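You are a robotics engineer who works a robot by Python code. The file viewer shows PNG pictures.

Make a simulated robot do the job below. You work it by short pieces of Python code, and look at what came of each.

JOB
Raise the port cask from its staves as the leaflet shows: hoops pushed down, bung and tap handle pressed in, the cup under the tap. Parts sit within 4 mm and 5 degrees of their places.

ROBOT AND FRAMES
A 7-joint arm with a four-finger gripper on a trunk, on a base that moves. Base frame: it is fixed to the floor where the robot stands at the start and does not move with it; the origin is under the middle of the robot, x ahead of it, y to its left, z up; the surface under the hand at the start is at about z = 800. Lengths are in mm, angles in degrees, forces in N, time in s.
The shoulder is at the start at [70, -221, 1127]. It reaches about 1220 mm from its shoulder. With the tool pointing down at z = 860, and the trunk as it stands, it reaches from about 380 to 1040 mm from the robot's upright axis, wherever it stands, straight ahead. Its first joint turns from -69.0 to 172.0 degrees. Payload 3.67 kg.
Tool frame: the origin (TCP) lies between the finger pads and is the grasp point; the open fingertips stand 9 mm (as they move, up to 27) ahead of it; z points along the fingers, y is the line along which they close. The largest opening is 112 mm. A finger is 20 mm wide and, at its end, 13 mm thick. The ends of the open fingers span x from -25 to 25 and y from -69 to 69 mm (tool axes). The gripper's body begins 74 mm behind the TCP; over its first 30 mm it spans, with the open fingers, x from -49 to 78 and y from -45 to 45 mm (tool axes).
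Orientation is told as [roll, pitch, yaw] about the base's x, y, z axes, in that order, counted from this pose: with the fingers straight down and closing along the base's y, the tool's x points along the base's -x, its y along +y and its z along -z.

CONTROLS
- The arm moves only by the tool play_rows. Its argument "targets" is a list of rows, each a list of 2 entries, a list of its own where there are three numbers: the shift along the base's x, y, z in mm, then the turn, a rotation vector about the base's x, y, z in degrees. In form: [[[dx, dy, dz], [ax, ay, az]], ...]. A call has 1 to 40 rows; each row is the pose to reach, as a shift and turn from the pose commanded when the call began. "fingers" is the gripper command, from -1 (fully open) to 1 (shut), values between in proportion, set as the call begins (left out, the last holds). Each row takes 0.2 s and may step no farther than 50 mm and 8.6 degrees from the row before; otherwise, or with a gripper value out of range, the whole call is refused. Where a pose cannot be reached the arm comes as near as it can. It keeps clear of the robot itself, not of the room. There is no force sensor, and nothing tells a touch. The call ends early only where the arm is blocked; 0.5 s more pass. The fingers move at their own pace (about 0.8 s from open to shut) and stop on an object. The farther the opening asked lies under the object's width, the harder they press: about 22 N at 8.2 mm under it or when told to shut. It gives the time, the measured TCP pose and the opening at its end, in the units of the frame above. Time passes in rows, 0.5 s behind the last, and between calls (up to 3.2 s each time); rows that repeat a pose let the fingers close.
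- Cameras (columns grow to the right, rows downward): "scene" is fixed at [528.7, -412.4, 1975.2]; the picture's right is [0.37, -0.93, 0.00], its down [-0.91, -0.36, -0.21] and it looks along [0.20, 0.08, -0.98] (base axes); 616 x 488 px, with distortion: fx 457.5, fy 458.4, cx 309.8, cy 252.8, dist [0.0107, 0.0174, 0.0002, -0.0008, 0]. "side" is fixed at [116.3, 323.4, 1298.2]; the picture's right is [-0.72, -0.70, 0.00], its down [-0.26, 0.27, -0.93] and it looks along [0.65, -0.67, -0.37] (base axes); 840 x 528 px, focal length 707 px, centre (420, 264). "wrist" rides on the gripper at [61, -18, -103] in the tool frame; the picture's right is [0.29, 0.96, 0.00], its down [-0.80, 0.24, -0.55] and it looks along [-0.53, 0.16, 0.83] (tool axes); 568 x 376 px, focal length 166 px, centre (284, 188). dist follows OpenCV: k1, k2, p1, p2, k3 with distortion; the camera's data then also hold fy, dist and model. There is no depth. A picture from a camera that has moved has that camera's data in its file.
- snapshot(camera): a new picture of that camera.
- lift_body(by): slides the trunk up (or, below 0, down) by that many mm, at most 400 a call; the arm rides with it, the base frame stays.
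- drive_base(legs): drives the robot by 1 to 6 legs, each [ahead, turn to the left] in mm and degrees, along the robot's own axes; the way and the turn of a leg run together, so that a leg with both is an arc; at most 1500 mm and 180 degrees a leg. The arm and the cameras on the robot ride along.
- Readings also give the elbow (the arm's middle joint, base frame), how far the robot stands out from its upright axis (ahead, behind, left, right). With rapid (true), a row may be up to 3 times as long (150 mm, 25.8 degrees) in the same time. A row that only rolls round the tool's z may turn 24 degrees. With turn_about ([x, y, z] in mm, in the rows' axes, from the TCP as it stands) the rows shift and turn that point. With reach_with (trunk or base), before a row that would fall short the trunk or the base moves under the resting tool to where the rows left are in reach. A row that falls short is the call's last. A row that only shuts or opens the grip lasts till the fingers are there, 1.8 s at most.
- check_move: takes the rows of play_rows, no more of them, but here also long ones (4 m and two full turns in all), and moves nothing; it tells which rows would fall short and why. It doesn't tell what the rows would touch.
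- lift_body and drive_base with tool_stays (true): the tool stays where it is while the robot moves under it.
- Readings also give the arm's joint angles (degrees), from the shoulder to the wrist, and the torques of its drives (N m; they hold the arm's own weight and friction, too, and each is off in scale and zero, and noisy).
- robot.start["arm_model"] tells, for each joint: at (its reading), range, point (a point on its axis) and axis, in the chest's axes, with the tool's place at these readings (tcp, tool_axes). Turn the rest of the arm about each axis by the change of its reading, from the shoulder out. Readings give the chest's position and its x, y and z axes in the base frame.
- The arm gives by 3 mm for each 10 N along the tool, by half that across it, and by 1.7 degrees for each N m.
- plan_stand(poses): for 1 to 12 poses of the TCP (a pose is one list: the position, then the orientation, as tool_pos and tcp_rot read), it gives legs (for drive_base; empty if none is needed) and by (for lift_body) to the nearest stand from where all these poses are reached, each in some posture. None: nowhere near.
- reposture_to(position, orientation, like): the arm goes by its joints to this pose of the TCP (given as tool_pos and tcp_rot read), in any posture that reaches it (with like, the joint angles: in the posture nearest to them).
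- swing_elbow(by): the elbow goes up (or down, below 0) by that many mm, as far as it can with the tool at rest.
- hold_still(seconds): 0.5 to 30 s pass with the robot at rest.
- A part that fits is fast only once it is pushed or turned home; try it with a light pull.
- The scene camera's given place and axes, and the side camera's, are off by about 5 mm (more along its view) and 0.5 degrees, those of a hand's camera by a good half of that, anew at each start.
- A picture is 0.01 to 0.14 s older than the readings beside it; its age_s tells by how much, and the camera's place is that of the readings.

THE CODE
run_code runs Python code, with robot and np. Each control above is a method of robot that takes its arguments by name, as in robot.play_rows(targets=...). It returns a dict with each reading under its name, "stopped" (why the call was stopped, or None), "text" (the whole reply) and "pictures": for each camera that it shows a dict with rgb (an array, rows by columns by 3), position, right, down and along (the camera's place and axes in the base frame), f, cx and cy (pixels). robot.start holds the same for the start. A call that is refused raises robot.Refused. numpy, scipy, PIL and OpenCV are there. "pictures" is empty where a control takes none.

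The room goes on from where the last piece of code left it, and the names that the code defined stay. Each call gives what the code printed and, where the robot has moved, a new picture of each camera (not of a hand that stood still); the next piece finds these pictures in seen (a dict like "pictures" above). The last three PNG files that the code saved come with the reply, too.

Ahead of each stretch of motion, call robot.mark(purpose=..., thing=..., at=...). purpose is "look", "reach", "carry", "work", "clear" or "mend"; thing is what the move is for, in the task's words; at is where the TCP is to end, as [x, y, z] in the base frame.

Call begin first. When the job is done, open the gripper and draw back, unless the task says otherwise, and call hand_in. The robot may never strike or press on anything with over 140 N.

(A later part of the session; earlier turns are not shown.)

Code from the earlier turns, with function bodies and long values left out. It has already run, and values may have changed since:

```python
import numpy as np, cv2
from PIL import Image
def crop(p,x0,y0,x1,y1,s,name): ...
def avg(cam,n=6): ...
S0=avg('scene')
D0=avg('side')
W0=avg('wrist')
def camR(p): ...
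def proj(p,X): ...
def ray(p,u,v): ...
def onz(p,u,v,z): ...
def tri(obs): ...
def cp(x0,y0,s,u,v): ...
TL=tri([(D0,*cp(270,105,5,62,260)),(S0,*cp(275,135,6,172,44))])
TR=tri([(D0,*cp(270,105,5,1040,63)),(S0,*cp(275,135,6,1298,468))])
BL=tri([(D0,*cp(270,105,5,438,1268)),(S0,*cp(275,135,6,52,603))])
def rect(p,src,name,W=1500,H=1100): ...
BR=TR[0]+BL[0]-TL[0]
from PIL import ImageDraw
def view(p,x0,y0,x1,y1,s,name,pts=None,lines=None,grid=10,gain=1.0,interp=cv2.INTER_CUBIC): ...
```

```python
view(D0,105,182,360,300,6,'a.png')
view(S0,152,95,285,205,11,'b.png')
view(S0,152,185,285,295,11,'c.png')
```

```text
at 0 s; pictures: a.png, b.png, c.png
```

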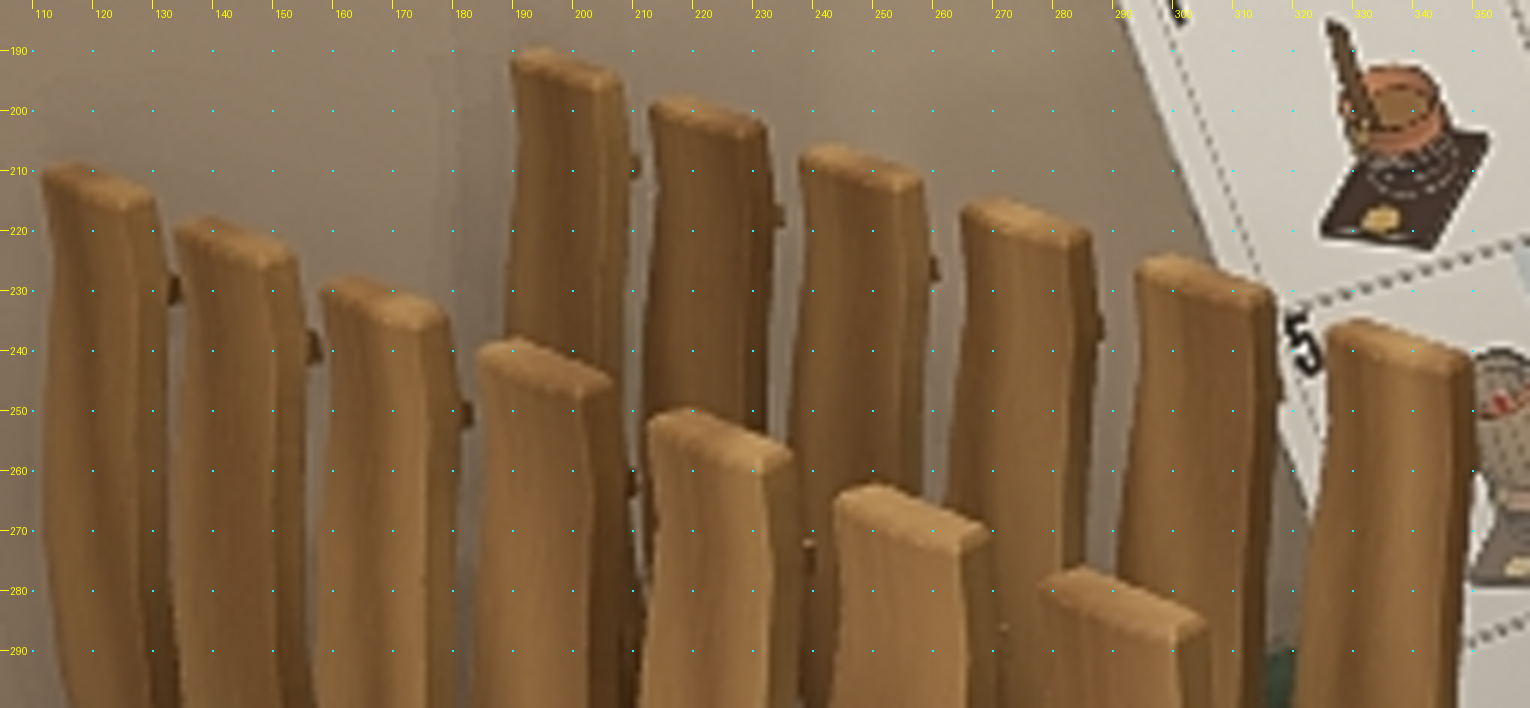

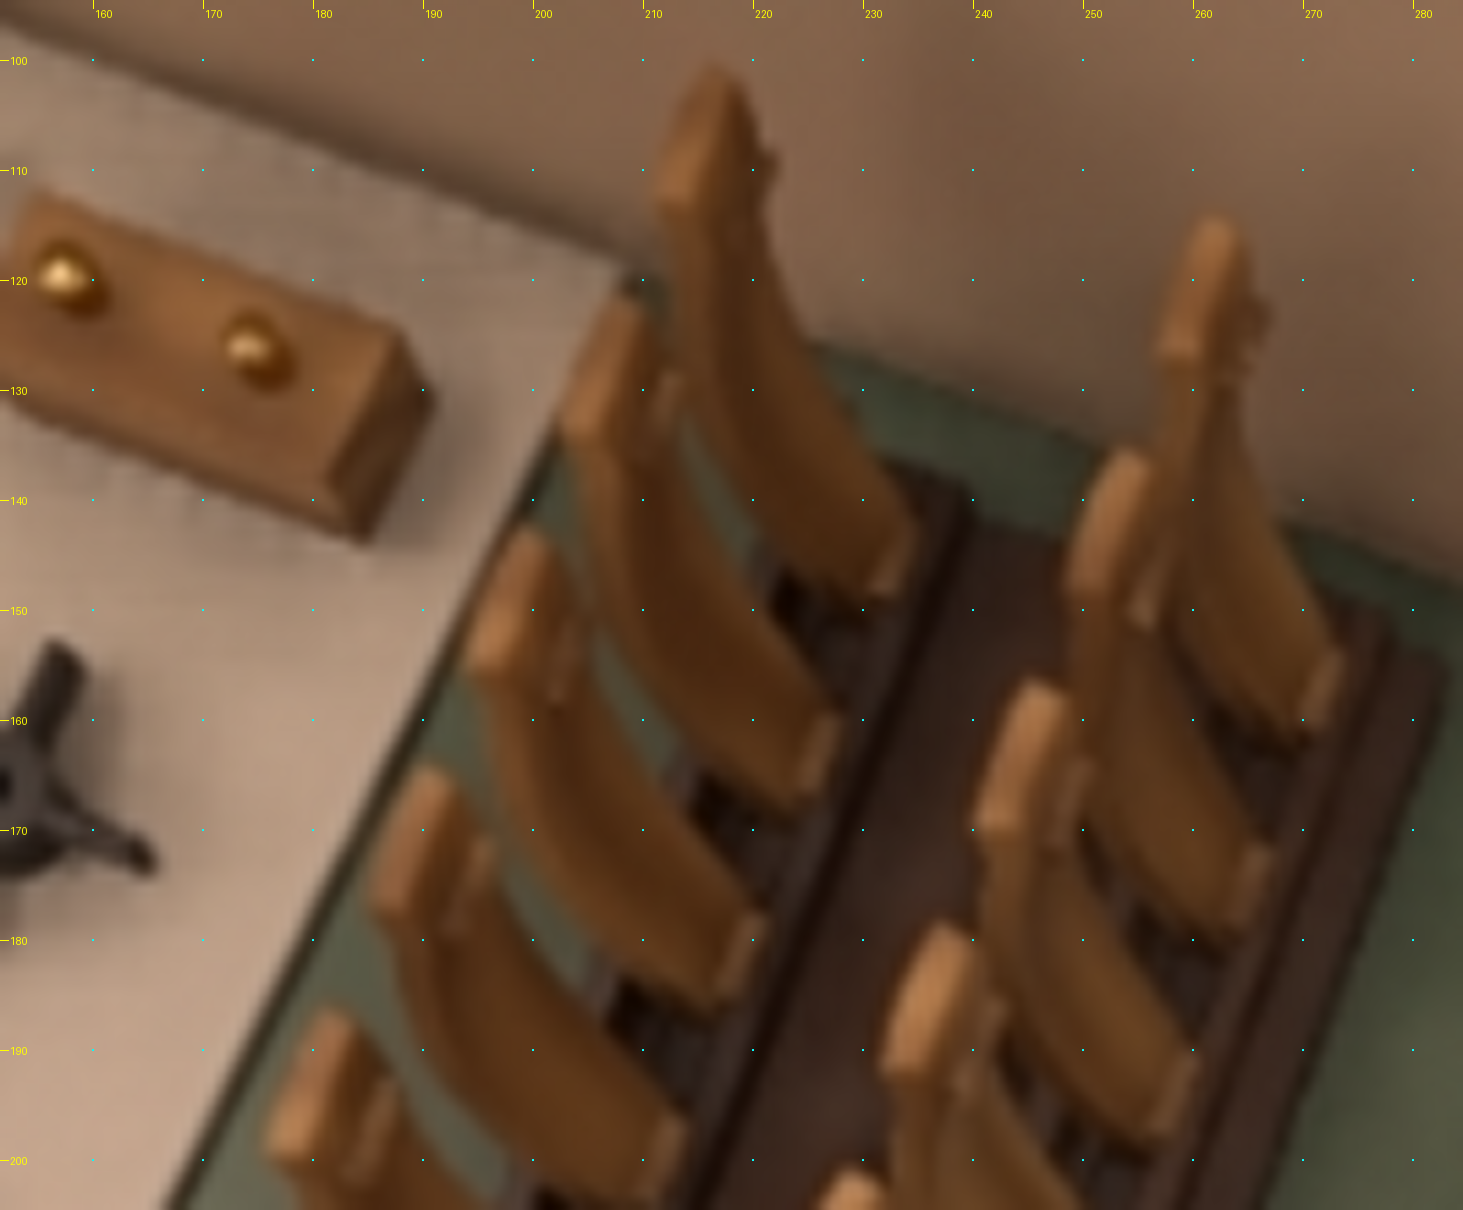

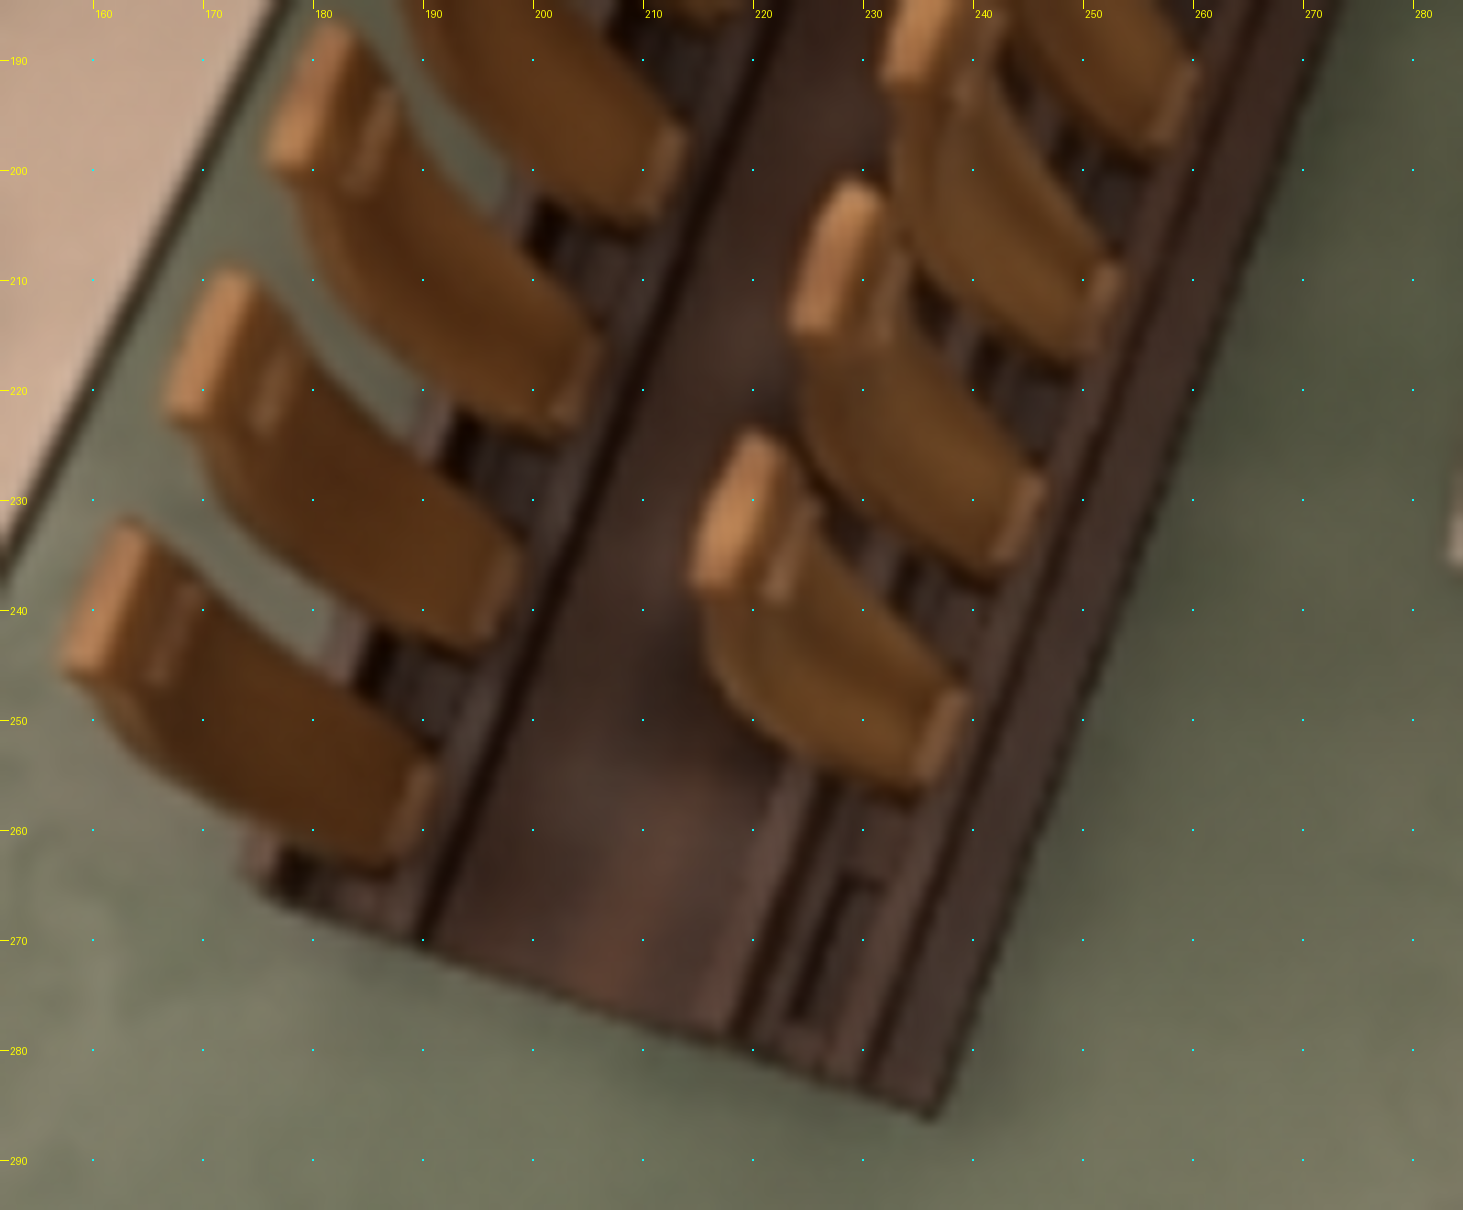

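```python
view(S0,370,230,565,450,6,'a.png')
view(D0,395,310,665,495,5,'b.png')
view(D0,510,135,790,355,5,'c.png')
```

```text
at 0 s; pictures: a.png, b.png, c.png
```

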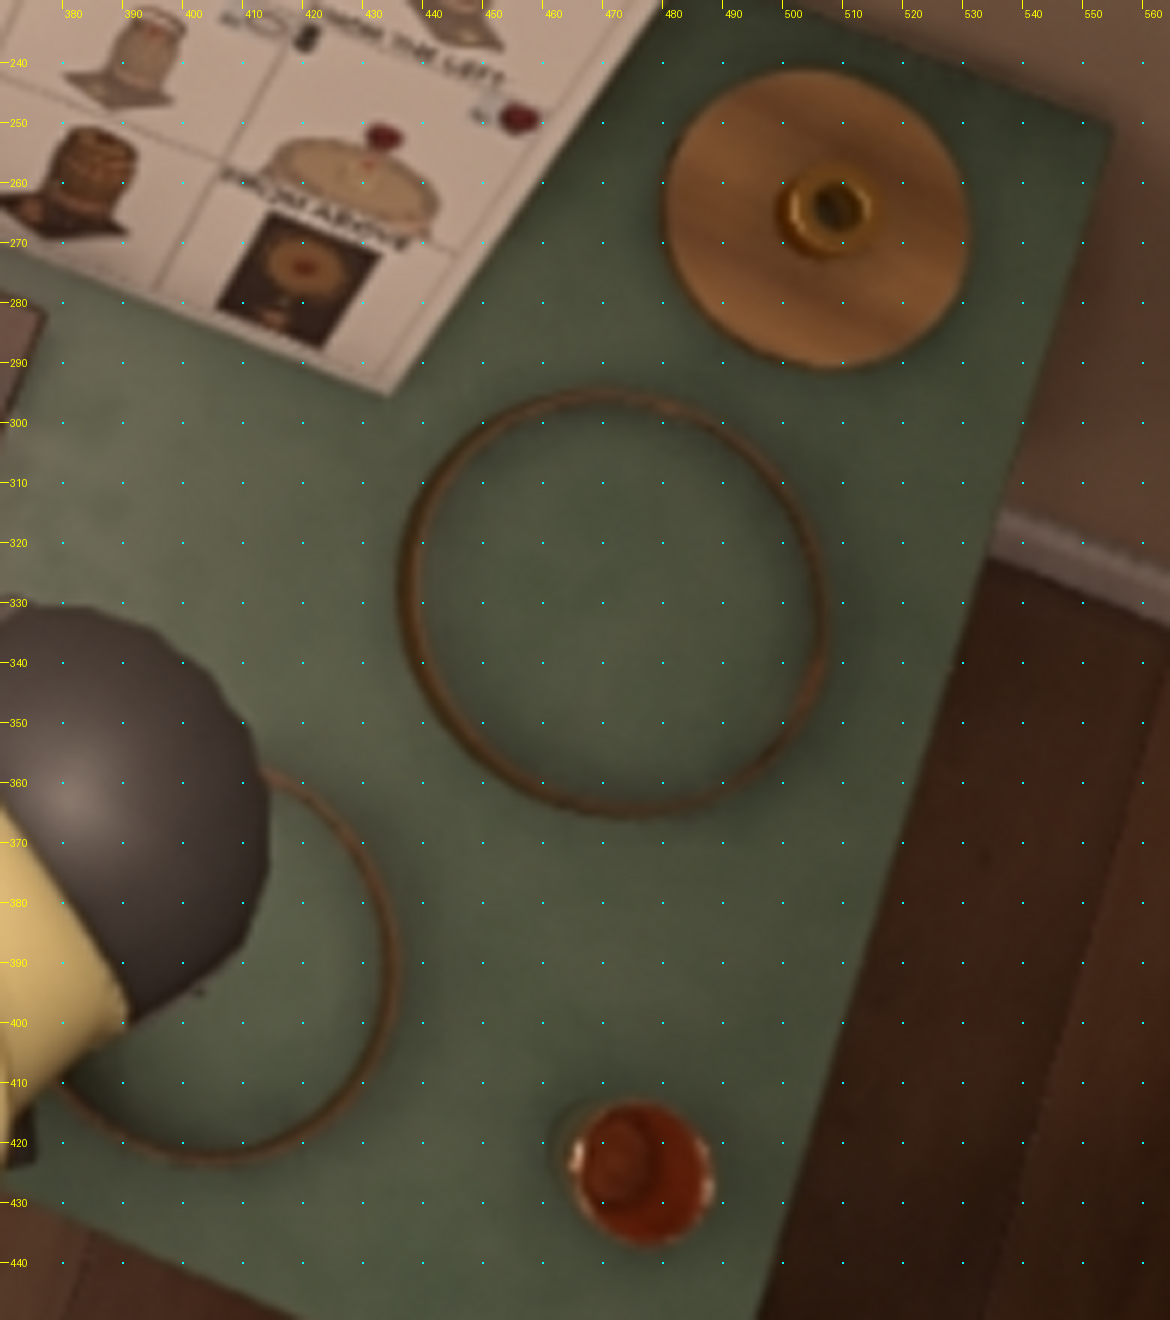

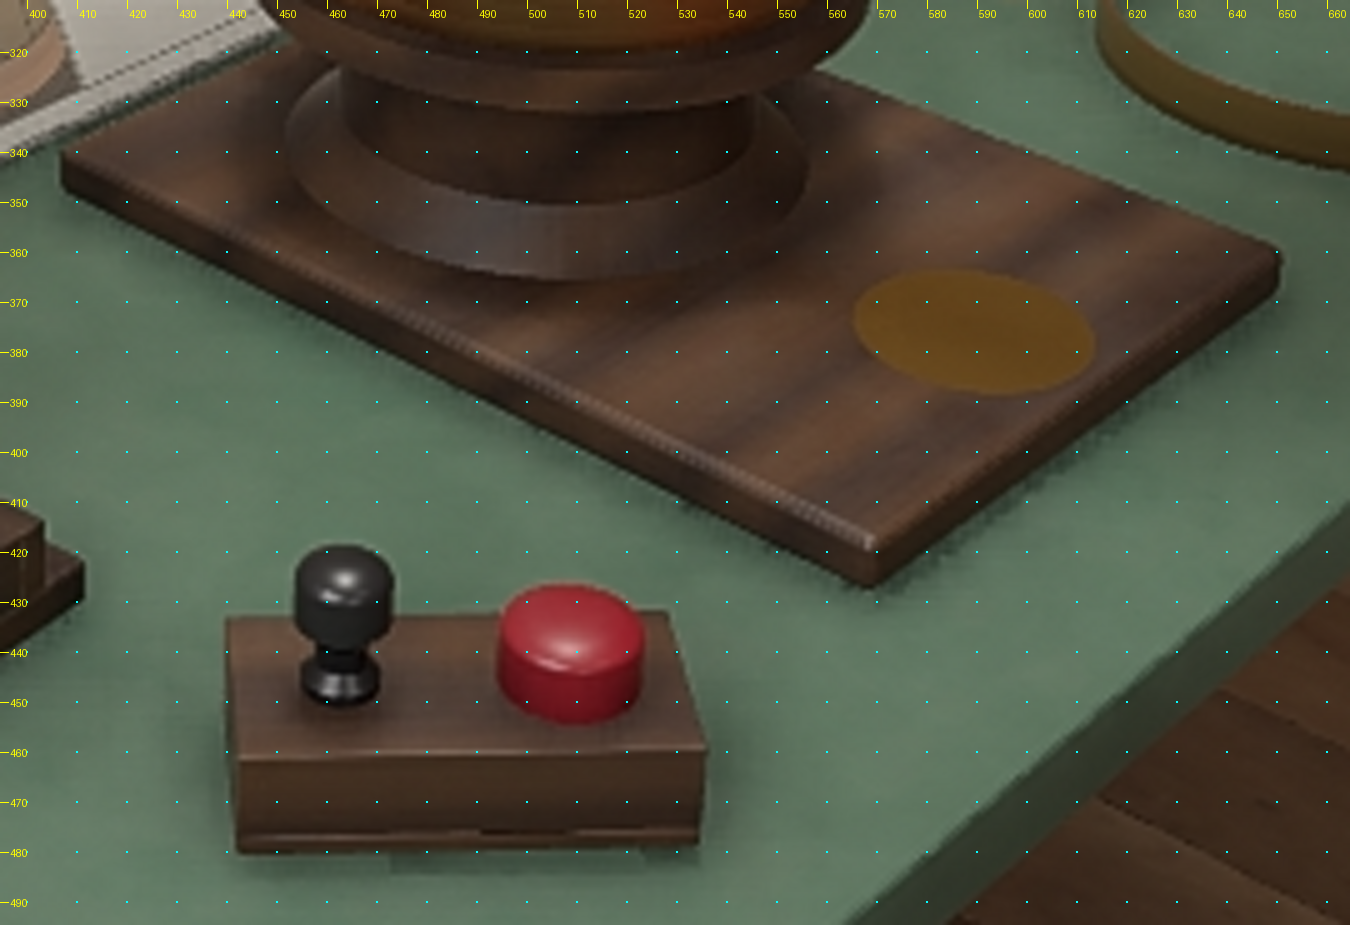

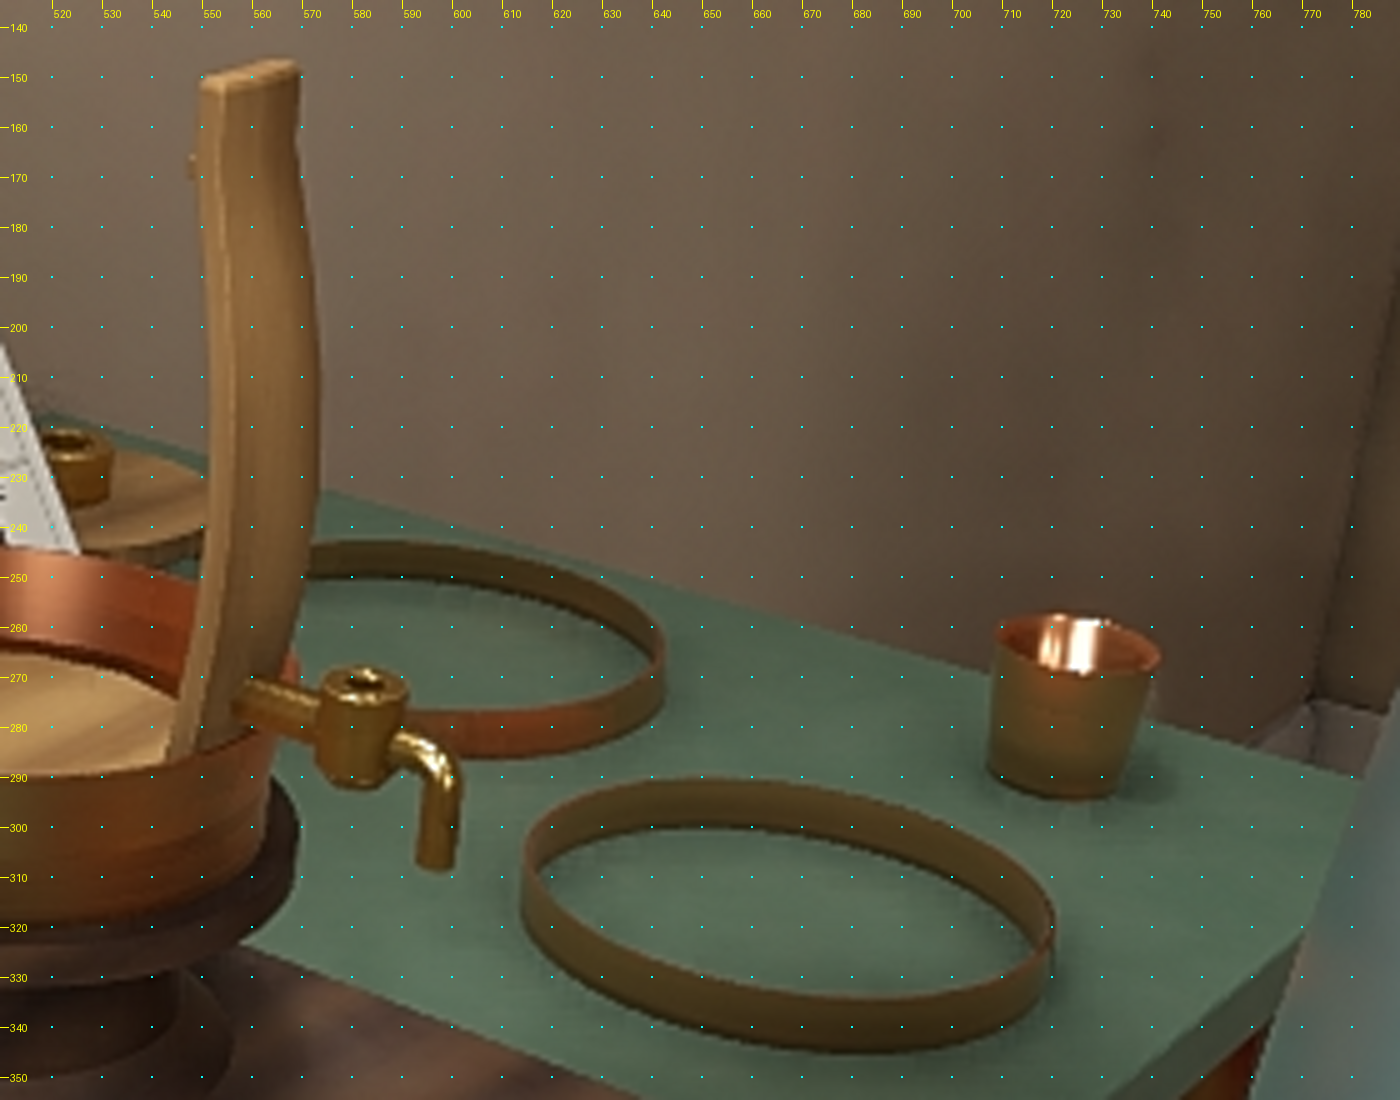

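```python
# stave top centres: (side px),(scene px)
Ltop=[((291.6,282.0),(161.3,239.0)),((256.0,267.7),(170.7,216.0)),((224.3,254.7),(179.9,193.3)),((195.0,242.8),(188.8,171.2)),((168.3,232.0),(197.5,149.3)),((143.6,221.8),(206.2,128.0)),((120.3,212.5),(214.8,107.0))]
Rtop=[((337.6,238.9),(218.5,231.0)),((305.0,228.0),(227.3,208.0)),((275.3,218.5),(235.7,185.6)),((248.0,209.3),(244.2,163.4)),((222.2,201.0),(252.2,142.0)),((198.3,193.0),(260.4,121.0))]
for a,b in Ltop+Rtop: print(tri([(D0,*a),(S0,*b)]))
print('tap top',tri([(D0,559.8,149.3),(S0,317.4,321.3)]))
print('tap hole',tri([(D0,582.5,271),(S0,309.2,345.8),(W0,337.3,131.3)]))
print('disc',tri([(D0,589.5,375.9),(S0,305.2,356.3),(W0,326.5,105.4)]))
print('corner near left',tri([(D0,568.6,419),(S0,263.5,354.3),(W0,369,103.8)]))
print('corner near right',tri([(D0,650.5,360),(W0,293.6,75.2)]))
print('corner far left',tri([(D0,407,340),(S0,306,253.3)]))
print('corner far right',tri([(W0,265,176),(S0,377,281.5)]))
view(D0,570,0,730,120,9,'a.png',pts=[robot.start['tool_pos']],gain=1.3)
view(W0,80,90,480,320,4,'b.png',pts=[robot.start['tool_pos']],gain=1.4,grid=20)
view(S0,200,295,250,355,16,'c.png')
```

```text
(array([ 628.59,  -32.54, 1032.1 ]), [array([1.6, 0.5]), array([-0.3, -0.7])])
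(array([ 681.88,  -28.95, 1032.39]), [array([1.7, 0.6]), array([-0.4, -0.8])])
(array([ 735.19,  -25.71, 1032.71]), [array([1.4, 0.5]), array([-0.4, -0.6])])
(array([ 788.27,  -22.24, 1033.08]), [array([1.3, 0.5]), array([-0.3, -0.6])])
(array([ 841.66,  -18.83, 1033.34]), [array([0.8, 0.3]), array([-0.2, -0.4])])
(array([ 895.04,  -15.71, 1033.7 ]), [array([0.7, 0.3]), array([-0.2, -0.3])])
(array([ 948.98,  -12.37, 1033.75]), [array([0.7, 0.3]), array([-0.2, -0.4])])
(array([ 689.2 , -138.22, 1032.65]), [array([0.8, 0.3]), array([-0.2, -0.4])])
(array([ 742.8 , -134.77, 1033.16]), [array([0.9, 0.3]), array([-0.2, -0.5])])
(array([ 795.87, -131.14, 1033.23]), [array([0.8, 0.3]), array([-0.2, -0.4])])
(array([ 849.52, -128.06, 1033.62]), [array([0.5, 0.2]), array([-0.1, -0.3])])
(array([ 902.46, -124.31, 1033.85]), [array([0.6, 0.2]), array([-0.2, -0.3])])
(array([ 955.82, -121.19, 1034.16]), [array([0.7, 0.3]), array([-0.2, -0.4])])
tap top (array([ 585.82, -404.83, 1105.41]), [array([0.3, 0. ]), array([-0. , -0.2])])
tap hole (array([ 536.51, -402.57,  960.58]), [array([ 1.4, -0.3]), array([-2.3,  0.6]), array([-2.7,  1.7])])
disc (array([ 511.26, -402.4 ,  820.37]), [array([ 1.9, -0.1]), array([-1.8,  0.4]), array([-1.8,  1.6])])
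corner near left (array([ 478.11, -304.61,  818.46]), [array([ 2.7, -0.4]), array([-1.9,  0.1]), array([-2. ,  1.5])])
corner near right (array([ 474.11, -495.04,  820.21]), [array([1.6, 0.3]), array([0.1, 1.1])])
corner far left (array([ 755.97, -310.21,  816.73]), [array([0.7, 0.2]), array([-0.1, -0.4])])
corner far right (array([ 755.99, -502.78,  800.22]), [array([-1.7,  0.1]), array([-2.2, -0.1])])
at 0 s; pictures: a.png, b.png, c.png
```

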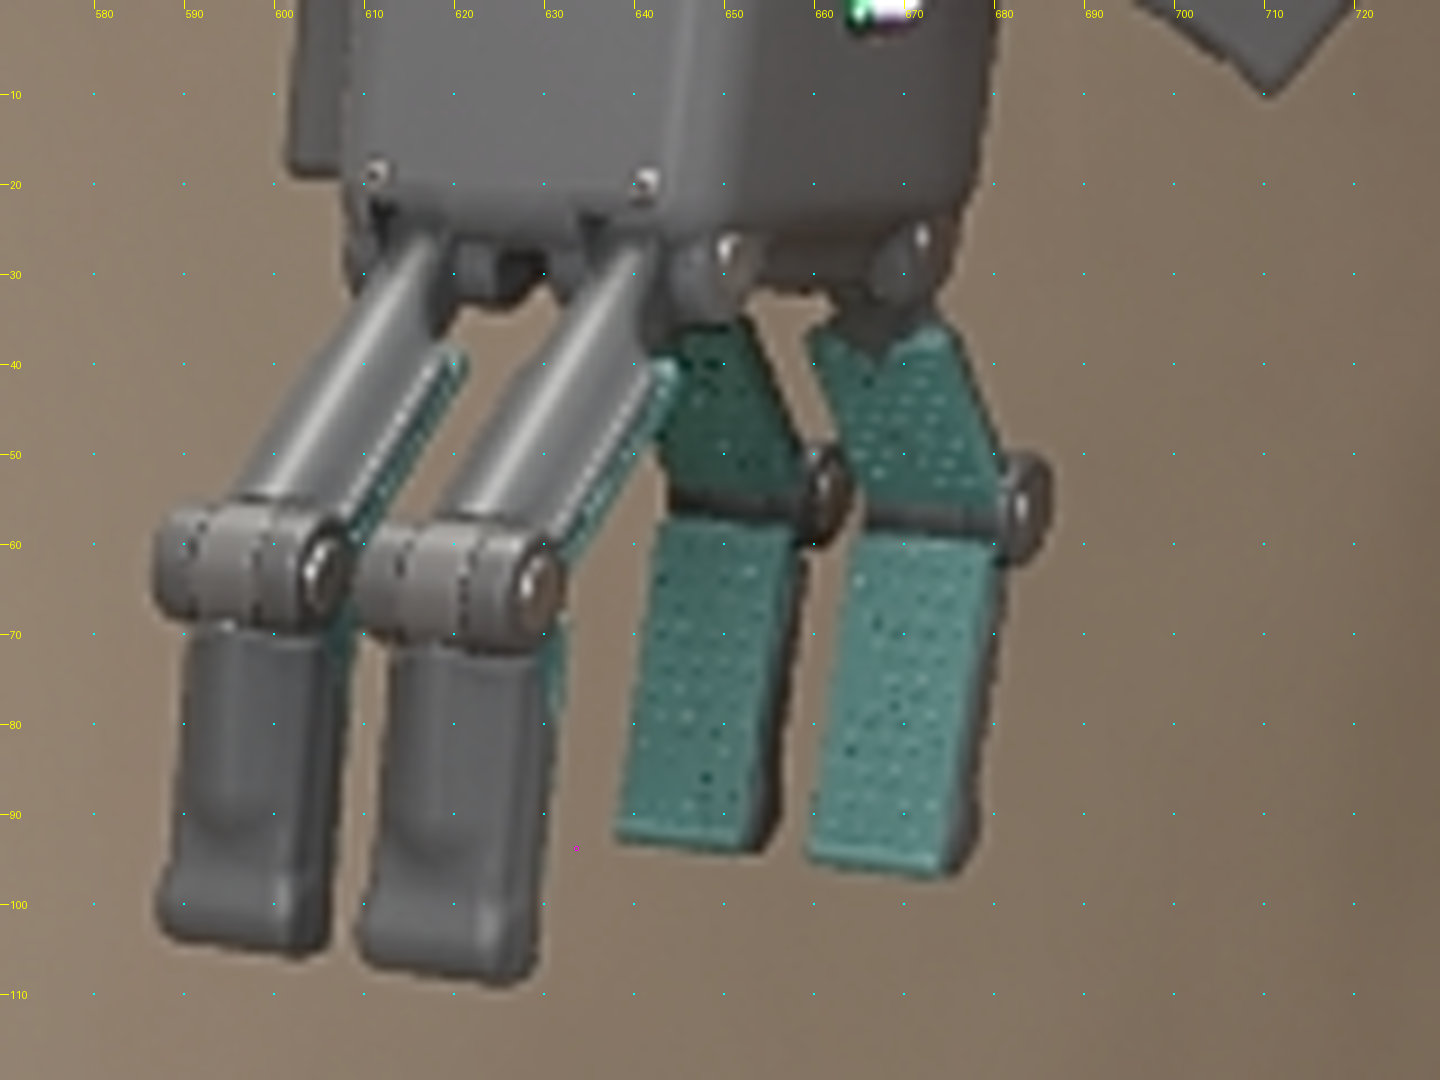

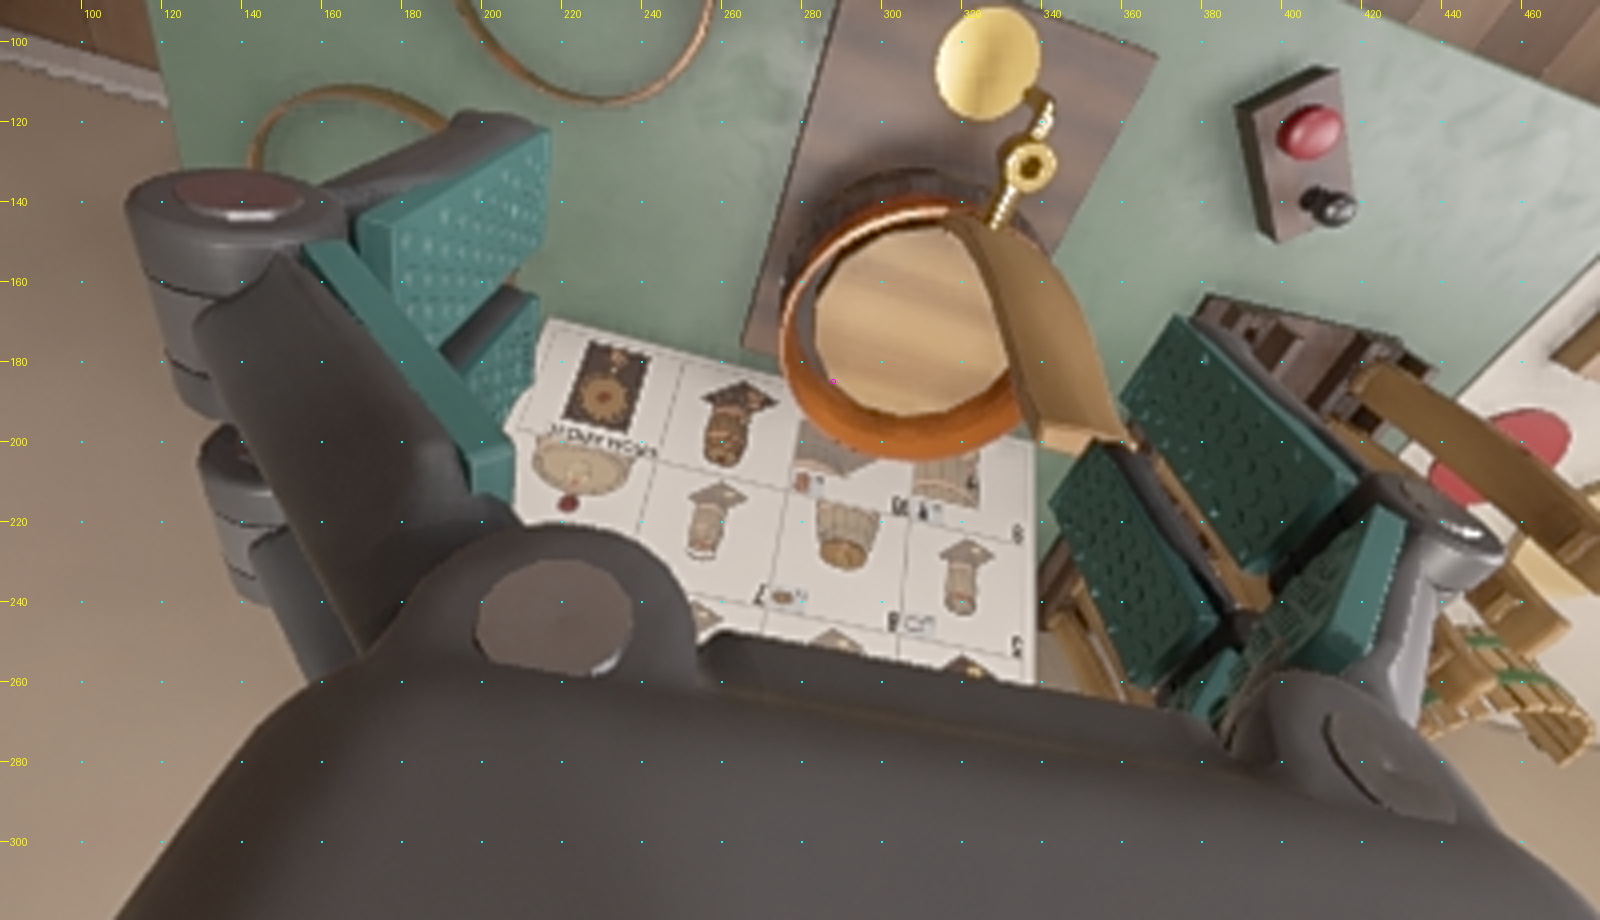

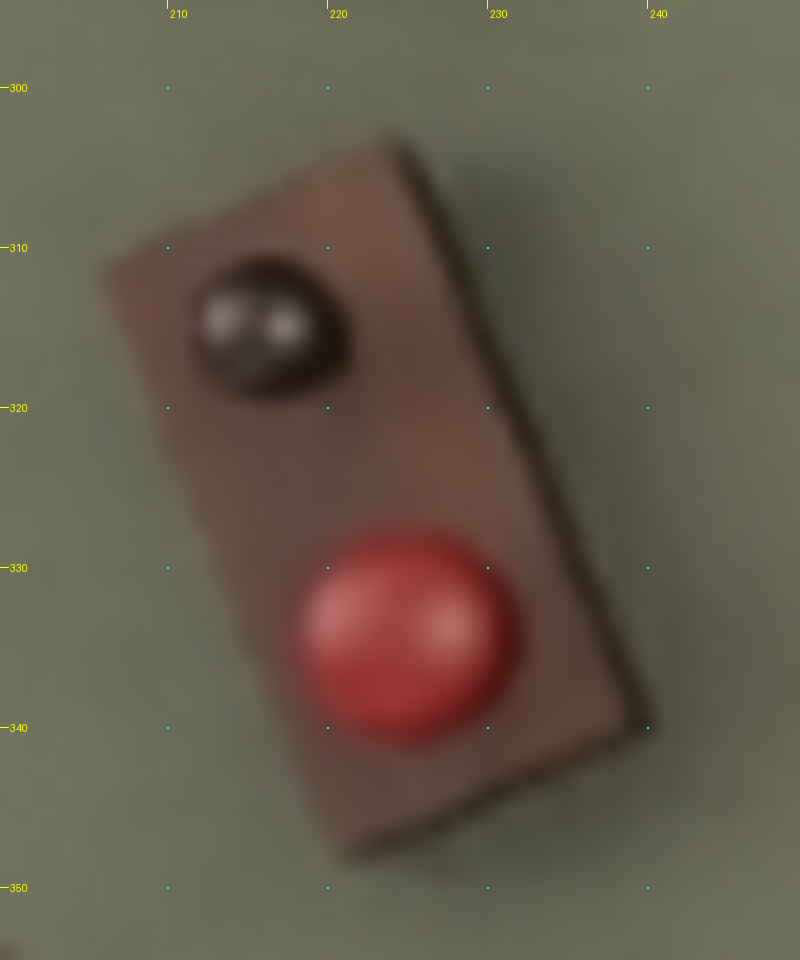

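```python
import time
from scipy.spatial.transform import Rotation as Rot
from scipy.optimize import least_squares
from scipy.ndimage import map_coordinates, gaussian_filter
R0=np.diag([-1.,1,-1])
def Rtool(rpy): return Rot.from_euler('xyz',rpy,degrees=True).as_matrix()@R0
def rv(a): return Rot.from_rotvec(np.radians(a)).as_matrix()
st=robot.start
Rt=Rtool(st['tcp_rot']); pt=np.array(st['tool_pos'])
camT=Rt.T@(W0['position']-pt); camRT=camR(W0)@Rt
print(camT,camRT, st['tool_pos'], st['tcp_rot'])
r=robot.snapshot(camera='wrist'); print(r['text'])
def circ(c,r,z,a0=0,a1=360,n=73):
    a=np.radians(np.linspace(a0,a1,n)); return np.stack([c[0]+r*np.cos(a),c[1]+r*np.sin(a),np.full(n,z)],1)
def fitcirc(obs,x0):
    def res(x):
        out=[]
        for p,uv in obs:
            for u,v in uv:
                X=onz(p,u,v,x[3]); out.append(np.hypot(X[0]-x[0],X[1]-x[1])-x[2])
        return out
    s=least_squares(res,x0); return s.x,np.std(s.fun)
print('rim',fitcirc([(S0,[(328,260.5),(291.2,297),(365.8,298),(336,334.8),(299,321.5),(356,272)]),(D0,[(446.7,263),(503,243.5),(515,290),(569.3,271),(470,284.5),(470,246.7)])],[655,-406,85,925]))
print('head',fitcirc([(S0,[(332,271.3),(344,276),(352.5,285),(355.7,297.5),(354.3,310),(347.5,320),(337,326),(325,326.6),(303.7,311.5),(301,299.5),(302.5,288),(309.5,278.5),(319.5,272.5)]),(D0,[(465,272),(478,266.7),(495,264.3),(514,264.5),(533,268.5)])],[655,-406,65,900]))
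print('hoop far',fitcirc([(S0,[(470,294.2),(507.7,333),(475,366),(438.3,330)]),(D0,[(588,242.5),(642.7,265),(608,277),(620,248)])],[700,-790,90,820]))
print('hoop near',fitcirc([(S0,[(436,391),(405,423.8),(420,360.5),(380,412)]),(D0,[(614.2,306),(655,290),(720.5,319),(680,334.5)])],[500,-660,80,820]))
for uv in [(553,250),(226,126),(113,317),(488,478)]: print(onz(S0,*uv,805))
```

```text
[  61.98  -21.7  -101.99] [[ 0.29  0.96 -0.  ]
 [-0.8   0.24 -0.56]
 [-0.53  0.16  0.83]] [543.9, -494.0, 1166.5] [0.0, 0.1, 0.0]
taken
rim (array([ 657.12, -406.62,   85.28,  932.94]), np.float64(1.1607344217855904))
head (array([ 656.84, -407.91,   65.15,  907.86]), np.float64(0.7366291798845047))
hoop far (array([ 730.66, -769.21,   86.57,  818.95]), np.float64(1.152941658125502))
hoop near (array([ 532.13, -655.45,   79.25,  819.14]), np.float64(0.7093293218409561))
[1006.05 -905.18  805.  ]
[1009.36   31.3   805.  ]
[422.97  81.69 805.  ]
[ 416.87 -909.45  805.  ]
at 0 s; pictures: none, as the robot has not moved
```

```python
cmd_p=np.array(st['tool_pos'],float); cmd_R=Rtool([0,0,0])
def Ryaw(y): return Rtool([0,0,y])
def rowsfrom(poses):
    return [[list(map(float,np.round(p-cmd_p,3))),list(map(float,np.round(np.degrees(Rot.from_matrix(R@cmd_R.T).as_rotvec()),4)))] for p,R in poses]
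C=np.array([657,-407.])
def chk(seq):
    poses=[]
    p0,y0=cmd_p,0
    for p,y in seq:
        p=np.array(p,float); n=max(1,int(np.ceil(abs(y-y0)/40)))
        for i in range(1,n+1): poses.append((p0+(p-p0)*i/n,Ryaw(y0+(y-y0)*i/n)))
        p0,y0=p,y
    r=robot.check_move(targets=rowsfrom(poses)); return r
for k in range(1,6):
    phi=178.85+360/14*k
    P=C+69*np.array([np.cos(np.radians(phi)),np.sin(np.radians(phi))])
    for y in (phi-90,phi-450):
        if abs(y)>230: continue
        r=chk([([700,-138,1040],3.6),([*P,1170],y),([*P,1112],y)])
        print(k,round(y,1),r['text'])
print(r.keys())
```

```text
1 114.6 every row is in reach
2 140.3 every row is in reach
2 -219.7 every row is in reach
3 166.0 every row is in reach
3 -194.0 every row is in reach
4 191.7 every row is in reach
4 -168.3 every row is in reach
5 217.4 every row is in reach
5 -142.6 every row is in reach
dict_keys(['stopped', 'text', 'every row is in reach', 'pictures'])
at 0 s; pictures: scene, wrist, side
```

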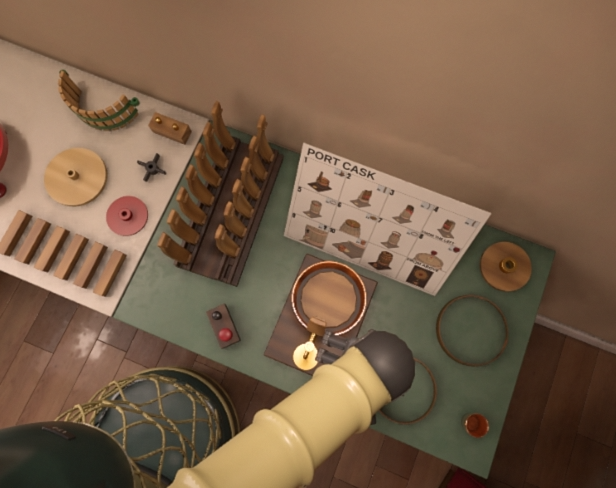

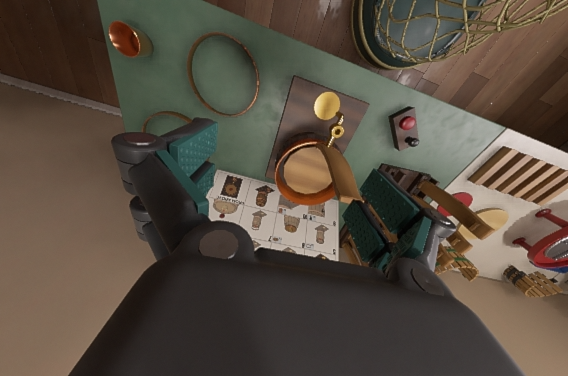

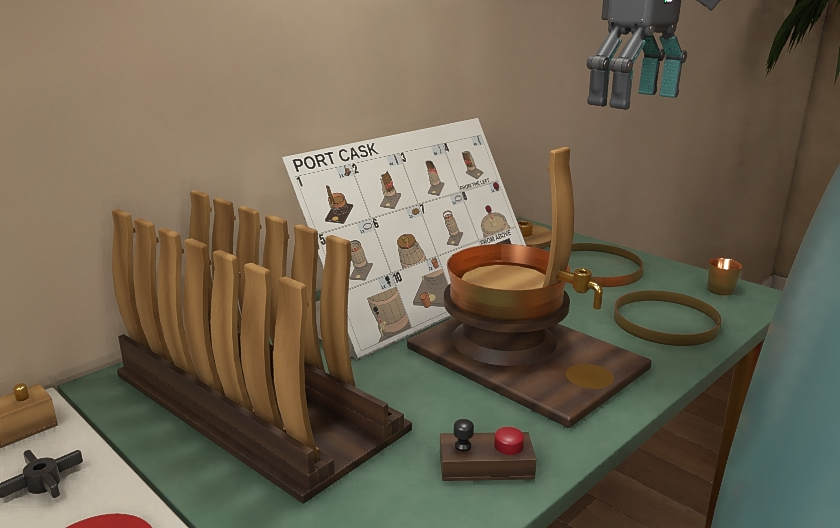

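```python
from scipy.spatial.transform import Slerp
LOG=[]; PICS={}
def fing(w): return float(np.clip(1-w/56.,-1,1))
def path(wps,v=40.,w=7.5,blend=0.0,ease=True,nmin=1):
    """wps: list of (pos, yaw or R). yaw numbers are unwrapped from cmd_yaw. returns poses"""
    Ps=[cmd_p.copy()];Rs=[cmd_R.copy()]; y0=cmd_yaw
    dense=[(cmd_p.copy(),cmd_R.copy())]
    for wp in wps:
        p=np.array(wp[0],float); o=wp[1]; p0,Ra=dense[-1]
        if np.isscalar(o): y1=o; R1=Ryaw(o)
        else: y1,R1=o
        Ta=Ryaw(y0).T@Ra; Tb=Ryaw(y1).T@R1
        dT=Rot.from_matrix(Ta.T@Tb).as_rotvec()
        L=max(np.linalg.norm(p-p0)/v,(abs(y1-y0)+np.degrees(np.linalg.norm(dT)))/w)
        n=max(1,int(np.ceil(L*40)))
        for i in range(1,n+1):
            s=i/n; dense.append((p0+(p-p0)*s,Ryaw(y0+(y1-y0)*s)@Ta@Rot.from_rotvec(dT*s).as_matrix()))
        y0=y1
    P=np.array([d[0] for d in dense]); N=len(P)-1
    if blend>0:
        m=int(blend*40); ker=np.hanning(2*m+3)[1:-1]; ker/=ker.sum()
        Pp=np.vstack([2*P[0]-P[1:m+1][::-1],P,2*P[-1]-P[-m-1:-1][::-1]])
        if len(Pp)==len(P)+2*m: P=np.stack([np.convolve(Pp[:,j],ker,'valid') for j in range(3)],1)
    n=max(nmin,int(np.ceil(N/40)))
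    if ease and n>=2:
        wt=np.ones(n+1); wt[0]=.55; wt[-1]=.4
        if n>3: wt[-2]=.8; wt=np.append(wt[:1],np.append([1],wt[1:]))
    else: wt=np.ones(n)
    s=np.cumsum(wt)/wt.sum()
    out=[]
    for a in s:
        x=a*N; i=min(int(x),N-1); f=x-i
        Ra,Rb=dense[i][1],dense[i+1][1]
        out.append((P[i]*(1-f)+P[i+1]*f,Ra@Rot.from_rotvec(Rot.from_matrix(Ra.T@Rb).as_rotvec()*f).as_matrix()))
    return out,y0
cmd_yaw=0.
def play(poses,y1=None,width=None,tag=None,**kw):
    global cmd_p,cmd_R,cmd_yaw,last
    while poses:
        ch,poses=poses[:40],poses[40:]
        a=dict(targets=rowsfrom(ch),**kw)
        if width is not None: a['fingers']=fing(width); width=None
        r=robot.play_rows(**a); last=r
        cmd_p,cmd_R=ch[-1][0].copy(),ch[-1][1].copy()
        if r['stopped']: print('STOPPED',r['text']); break
    if y1 is not None: cmd_yaw=y1
    e=np.array(r['tool_pos'])-cmd_p; er=np.degrees(Rot.from_matrix(Rtool(r['tcp_rot'])@cmd_R.T).as_rotvec())
    print(f"t={r['time']} cmd",cmd_p.round(1),'err',e.round(1),'rot err',er.round(2),'w',r['width'],'j',r['joint angles'])
    LOG.append(dict(tag=tag,cmd_p=cmd_p.copy(),cmd_R=cmd_R.copy(),r={k:v for k,v in r.items() if k!='pictures'}))
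    return r
def go(wps,width=None,tag=None,**kw):
    poses,y1=path(wps,**kw); return play(poses,y1,width,tag)
def grip(width,n=1):
    return play([(cmd_p.copy(),cmd_R.copy())]*n,None,width)
def shots(tag,n=4):
    d={c:avg(c,n) for c in ('scene','side','wrist')}
    for c in d: d[c]['cam']=c; d[c]['tp']=np.array(last['tool_pos']); d[c]['tR']=Rtool(last['tcp_rot']); d[c]['cp']=cmd_p.copy(); d[c]['cR']=cmd_R.copy(); d[c]['w']=last['width']
    PICS[tag]=d; return d['scene'],d['side'],d['wrist']
last=robot.start
for p,c in ((S0,'scene'),(D0,'side'),(W0,'wrist')): p.update(cam=c,tp=pt.copy(),tR=Rt.copy(),cp=cmd_p.copy(),cR=cmd_R.copy(),w=112.1)
PICS['0']=dict(scene=S0,side=D0,wrist=W0)
robot.mark(purpose='reach',thing='first stave',at=[677,-139,1042])
r=go([([640,-320,1160],2.0)],width=36)
print(r['text'])
S1,D1,W1=shots('1')
print(W1['tR'].T@(W1['position']-W1['tp']))
view(W1,130,20,430,280,5,'a.png',gain=1.2,grid=20)
```

```text
t=1.9 cmd [ 640. -320. 1160.] err [-0.3 -1.1  0.5] rot err [ 0.2   0.11 -0.2 ] w 35.8 j [163.4, -8.5, -18.5, 110.3, 15.7, -57.4, -26.1]
time: 1.9
tool_pos: [639.7, -321.1, 1160.5]
tcp_rot: [0.2, 0.1, 1.8]
width: 35.8
joint angles: [163.4, -8.5, -18.5, 110.3, 15.7, -57.4, -26.1]
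joint torques: [32.83, 1.22, -5.83, -16.43, -0.02, 0.12, -0.06]
elbow: [252.0, -154.4, 1610.8]
joints allow a turn about the tool's z of: [30.0, -210.0]
trunk travel left (down, up): [-575.0, 265.0]
robot x, y, heading: [-4.0, -1.4, -0.0]
stands out: [706.0, 280.0, 300.0, 382.0]
chest position: [0.3, 1.1, 1127.7]
chest axes: [[1.0, 0.0, -0.0001], [0.0, 1.0, 0.0], [0.0001, 0.0, 1.0]]
[  60.28  -17.76 -102.26]
at 2 s; pictures: scene, wrist, side, a.png
```

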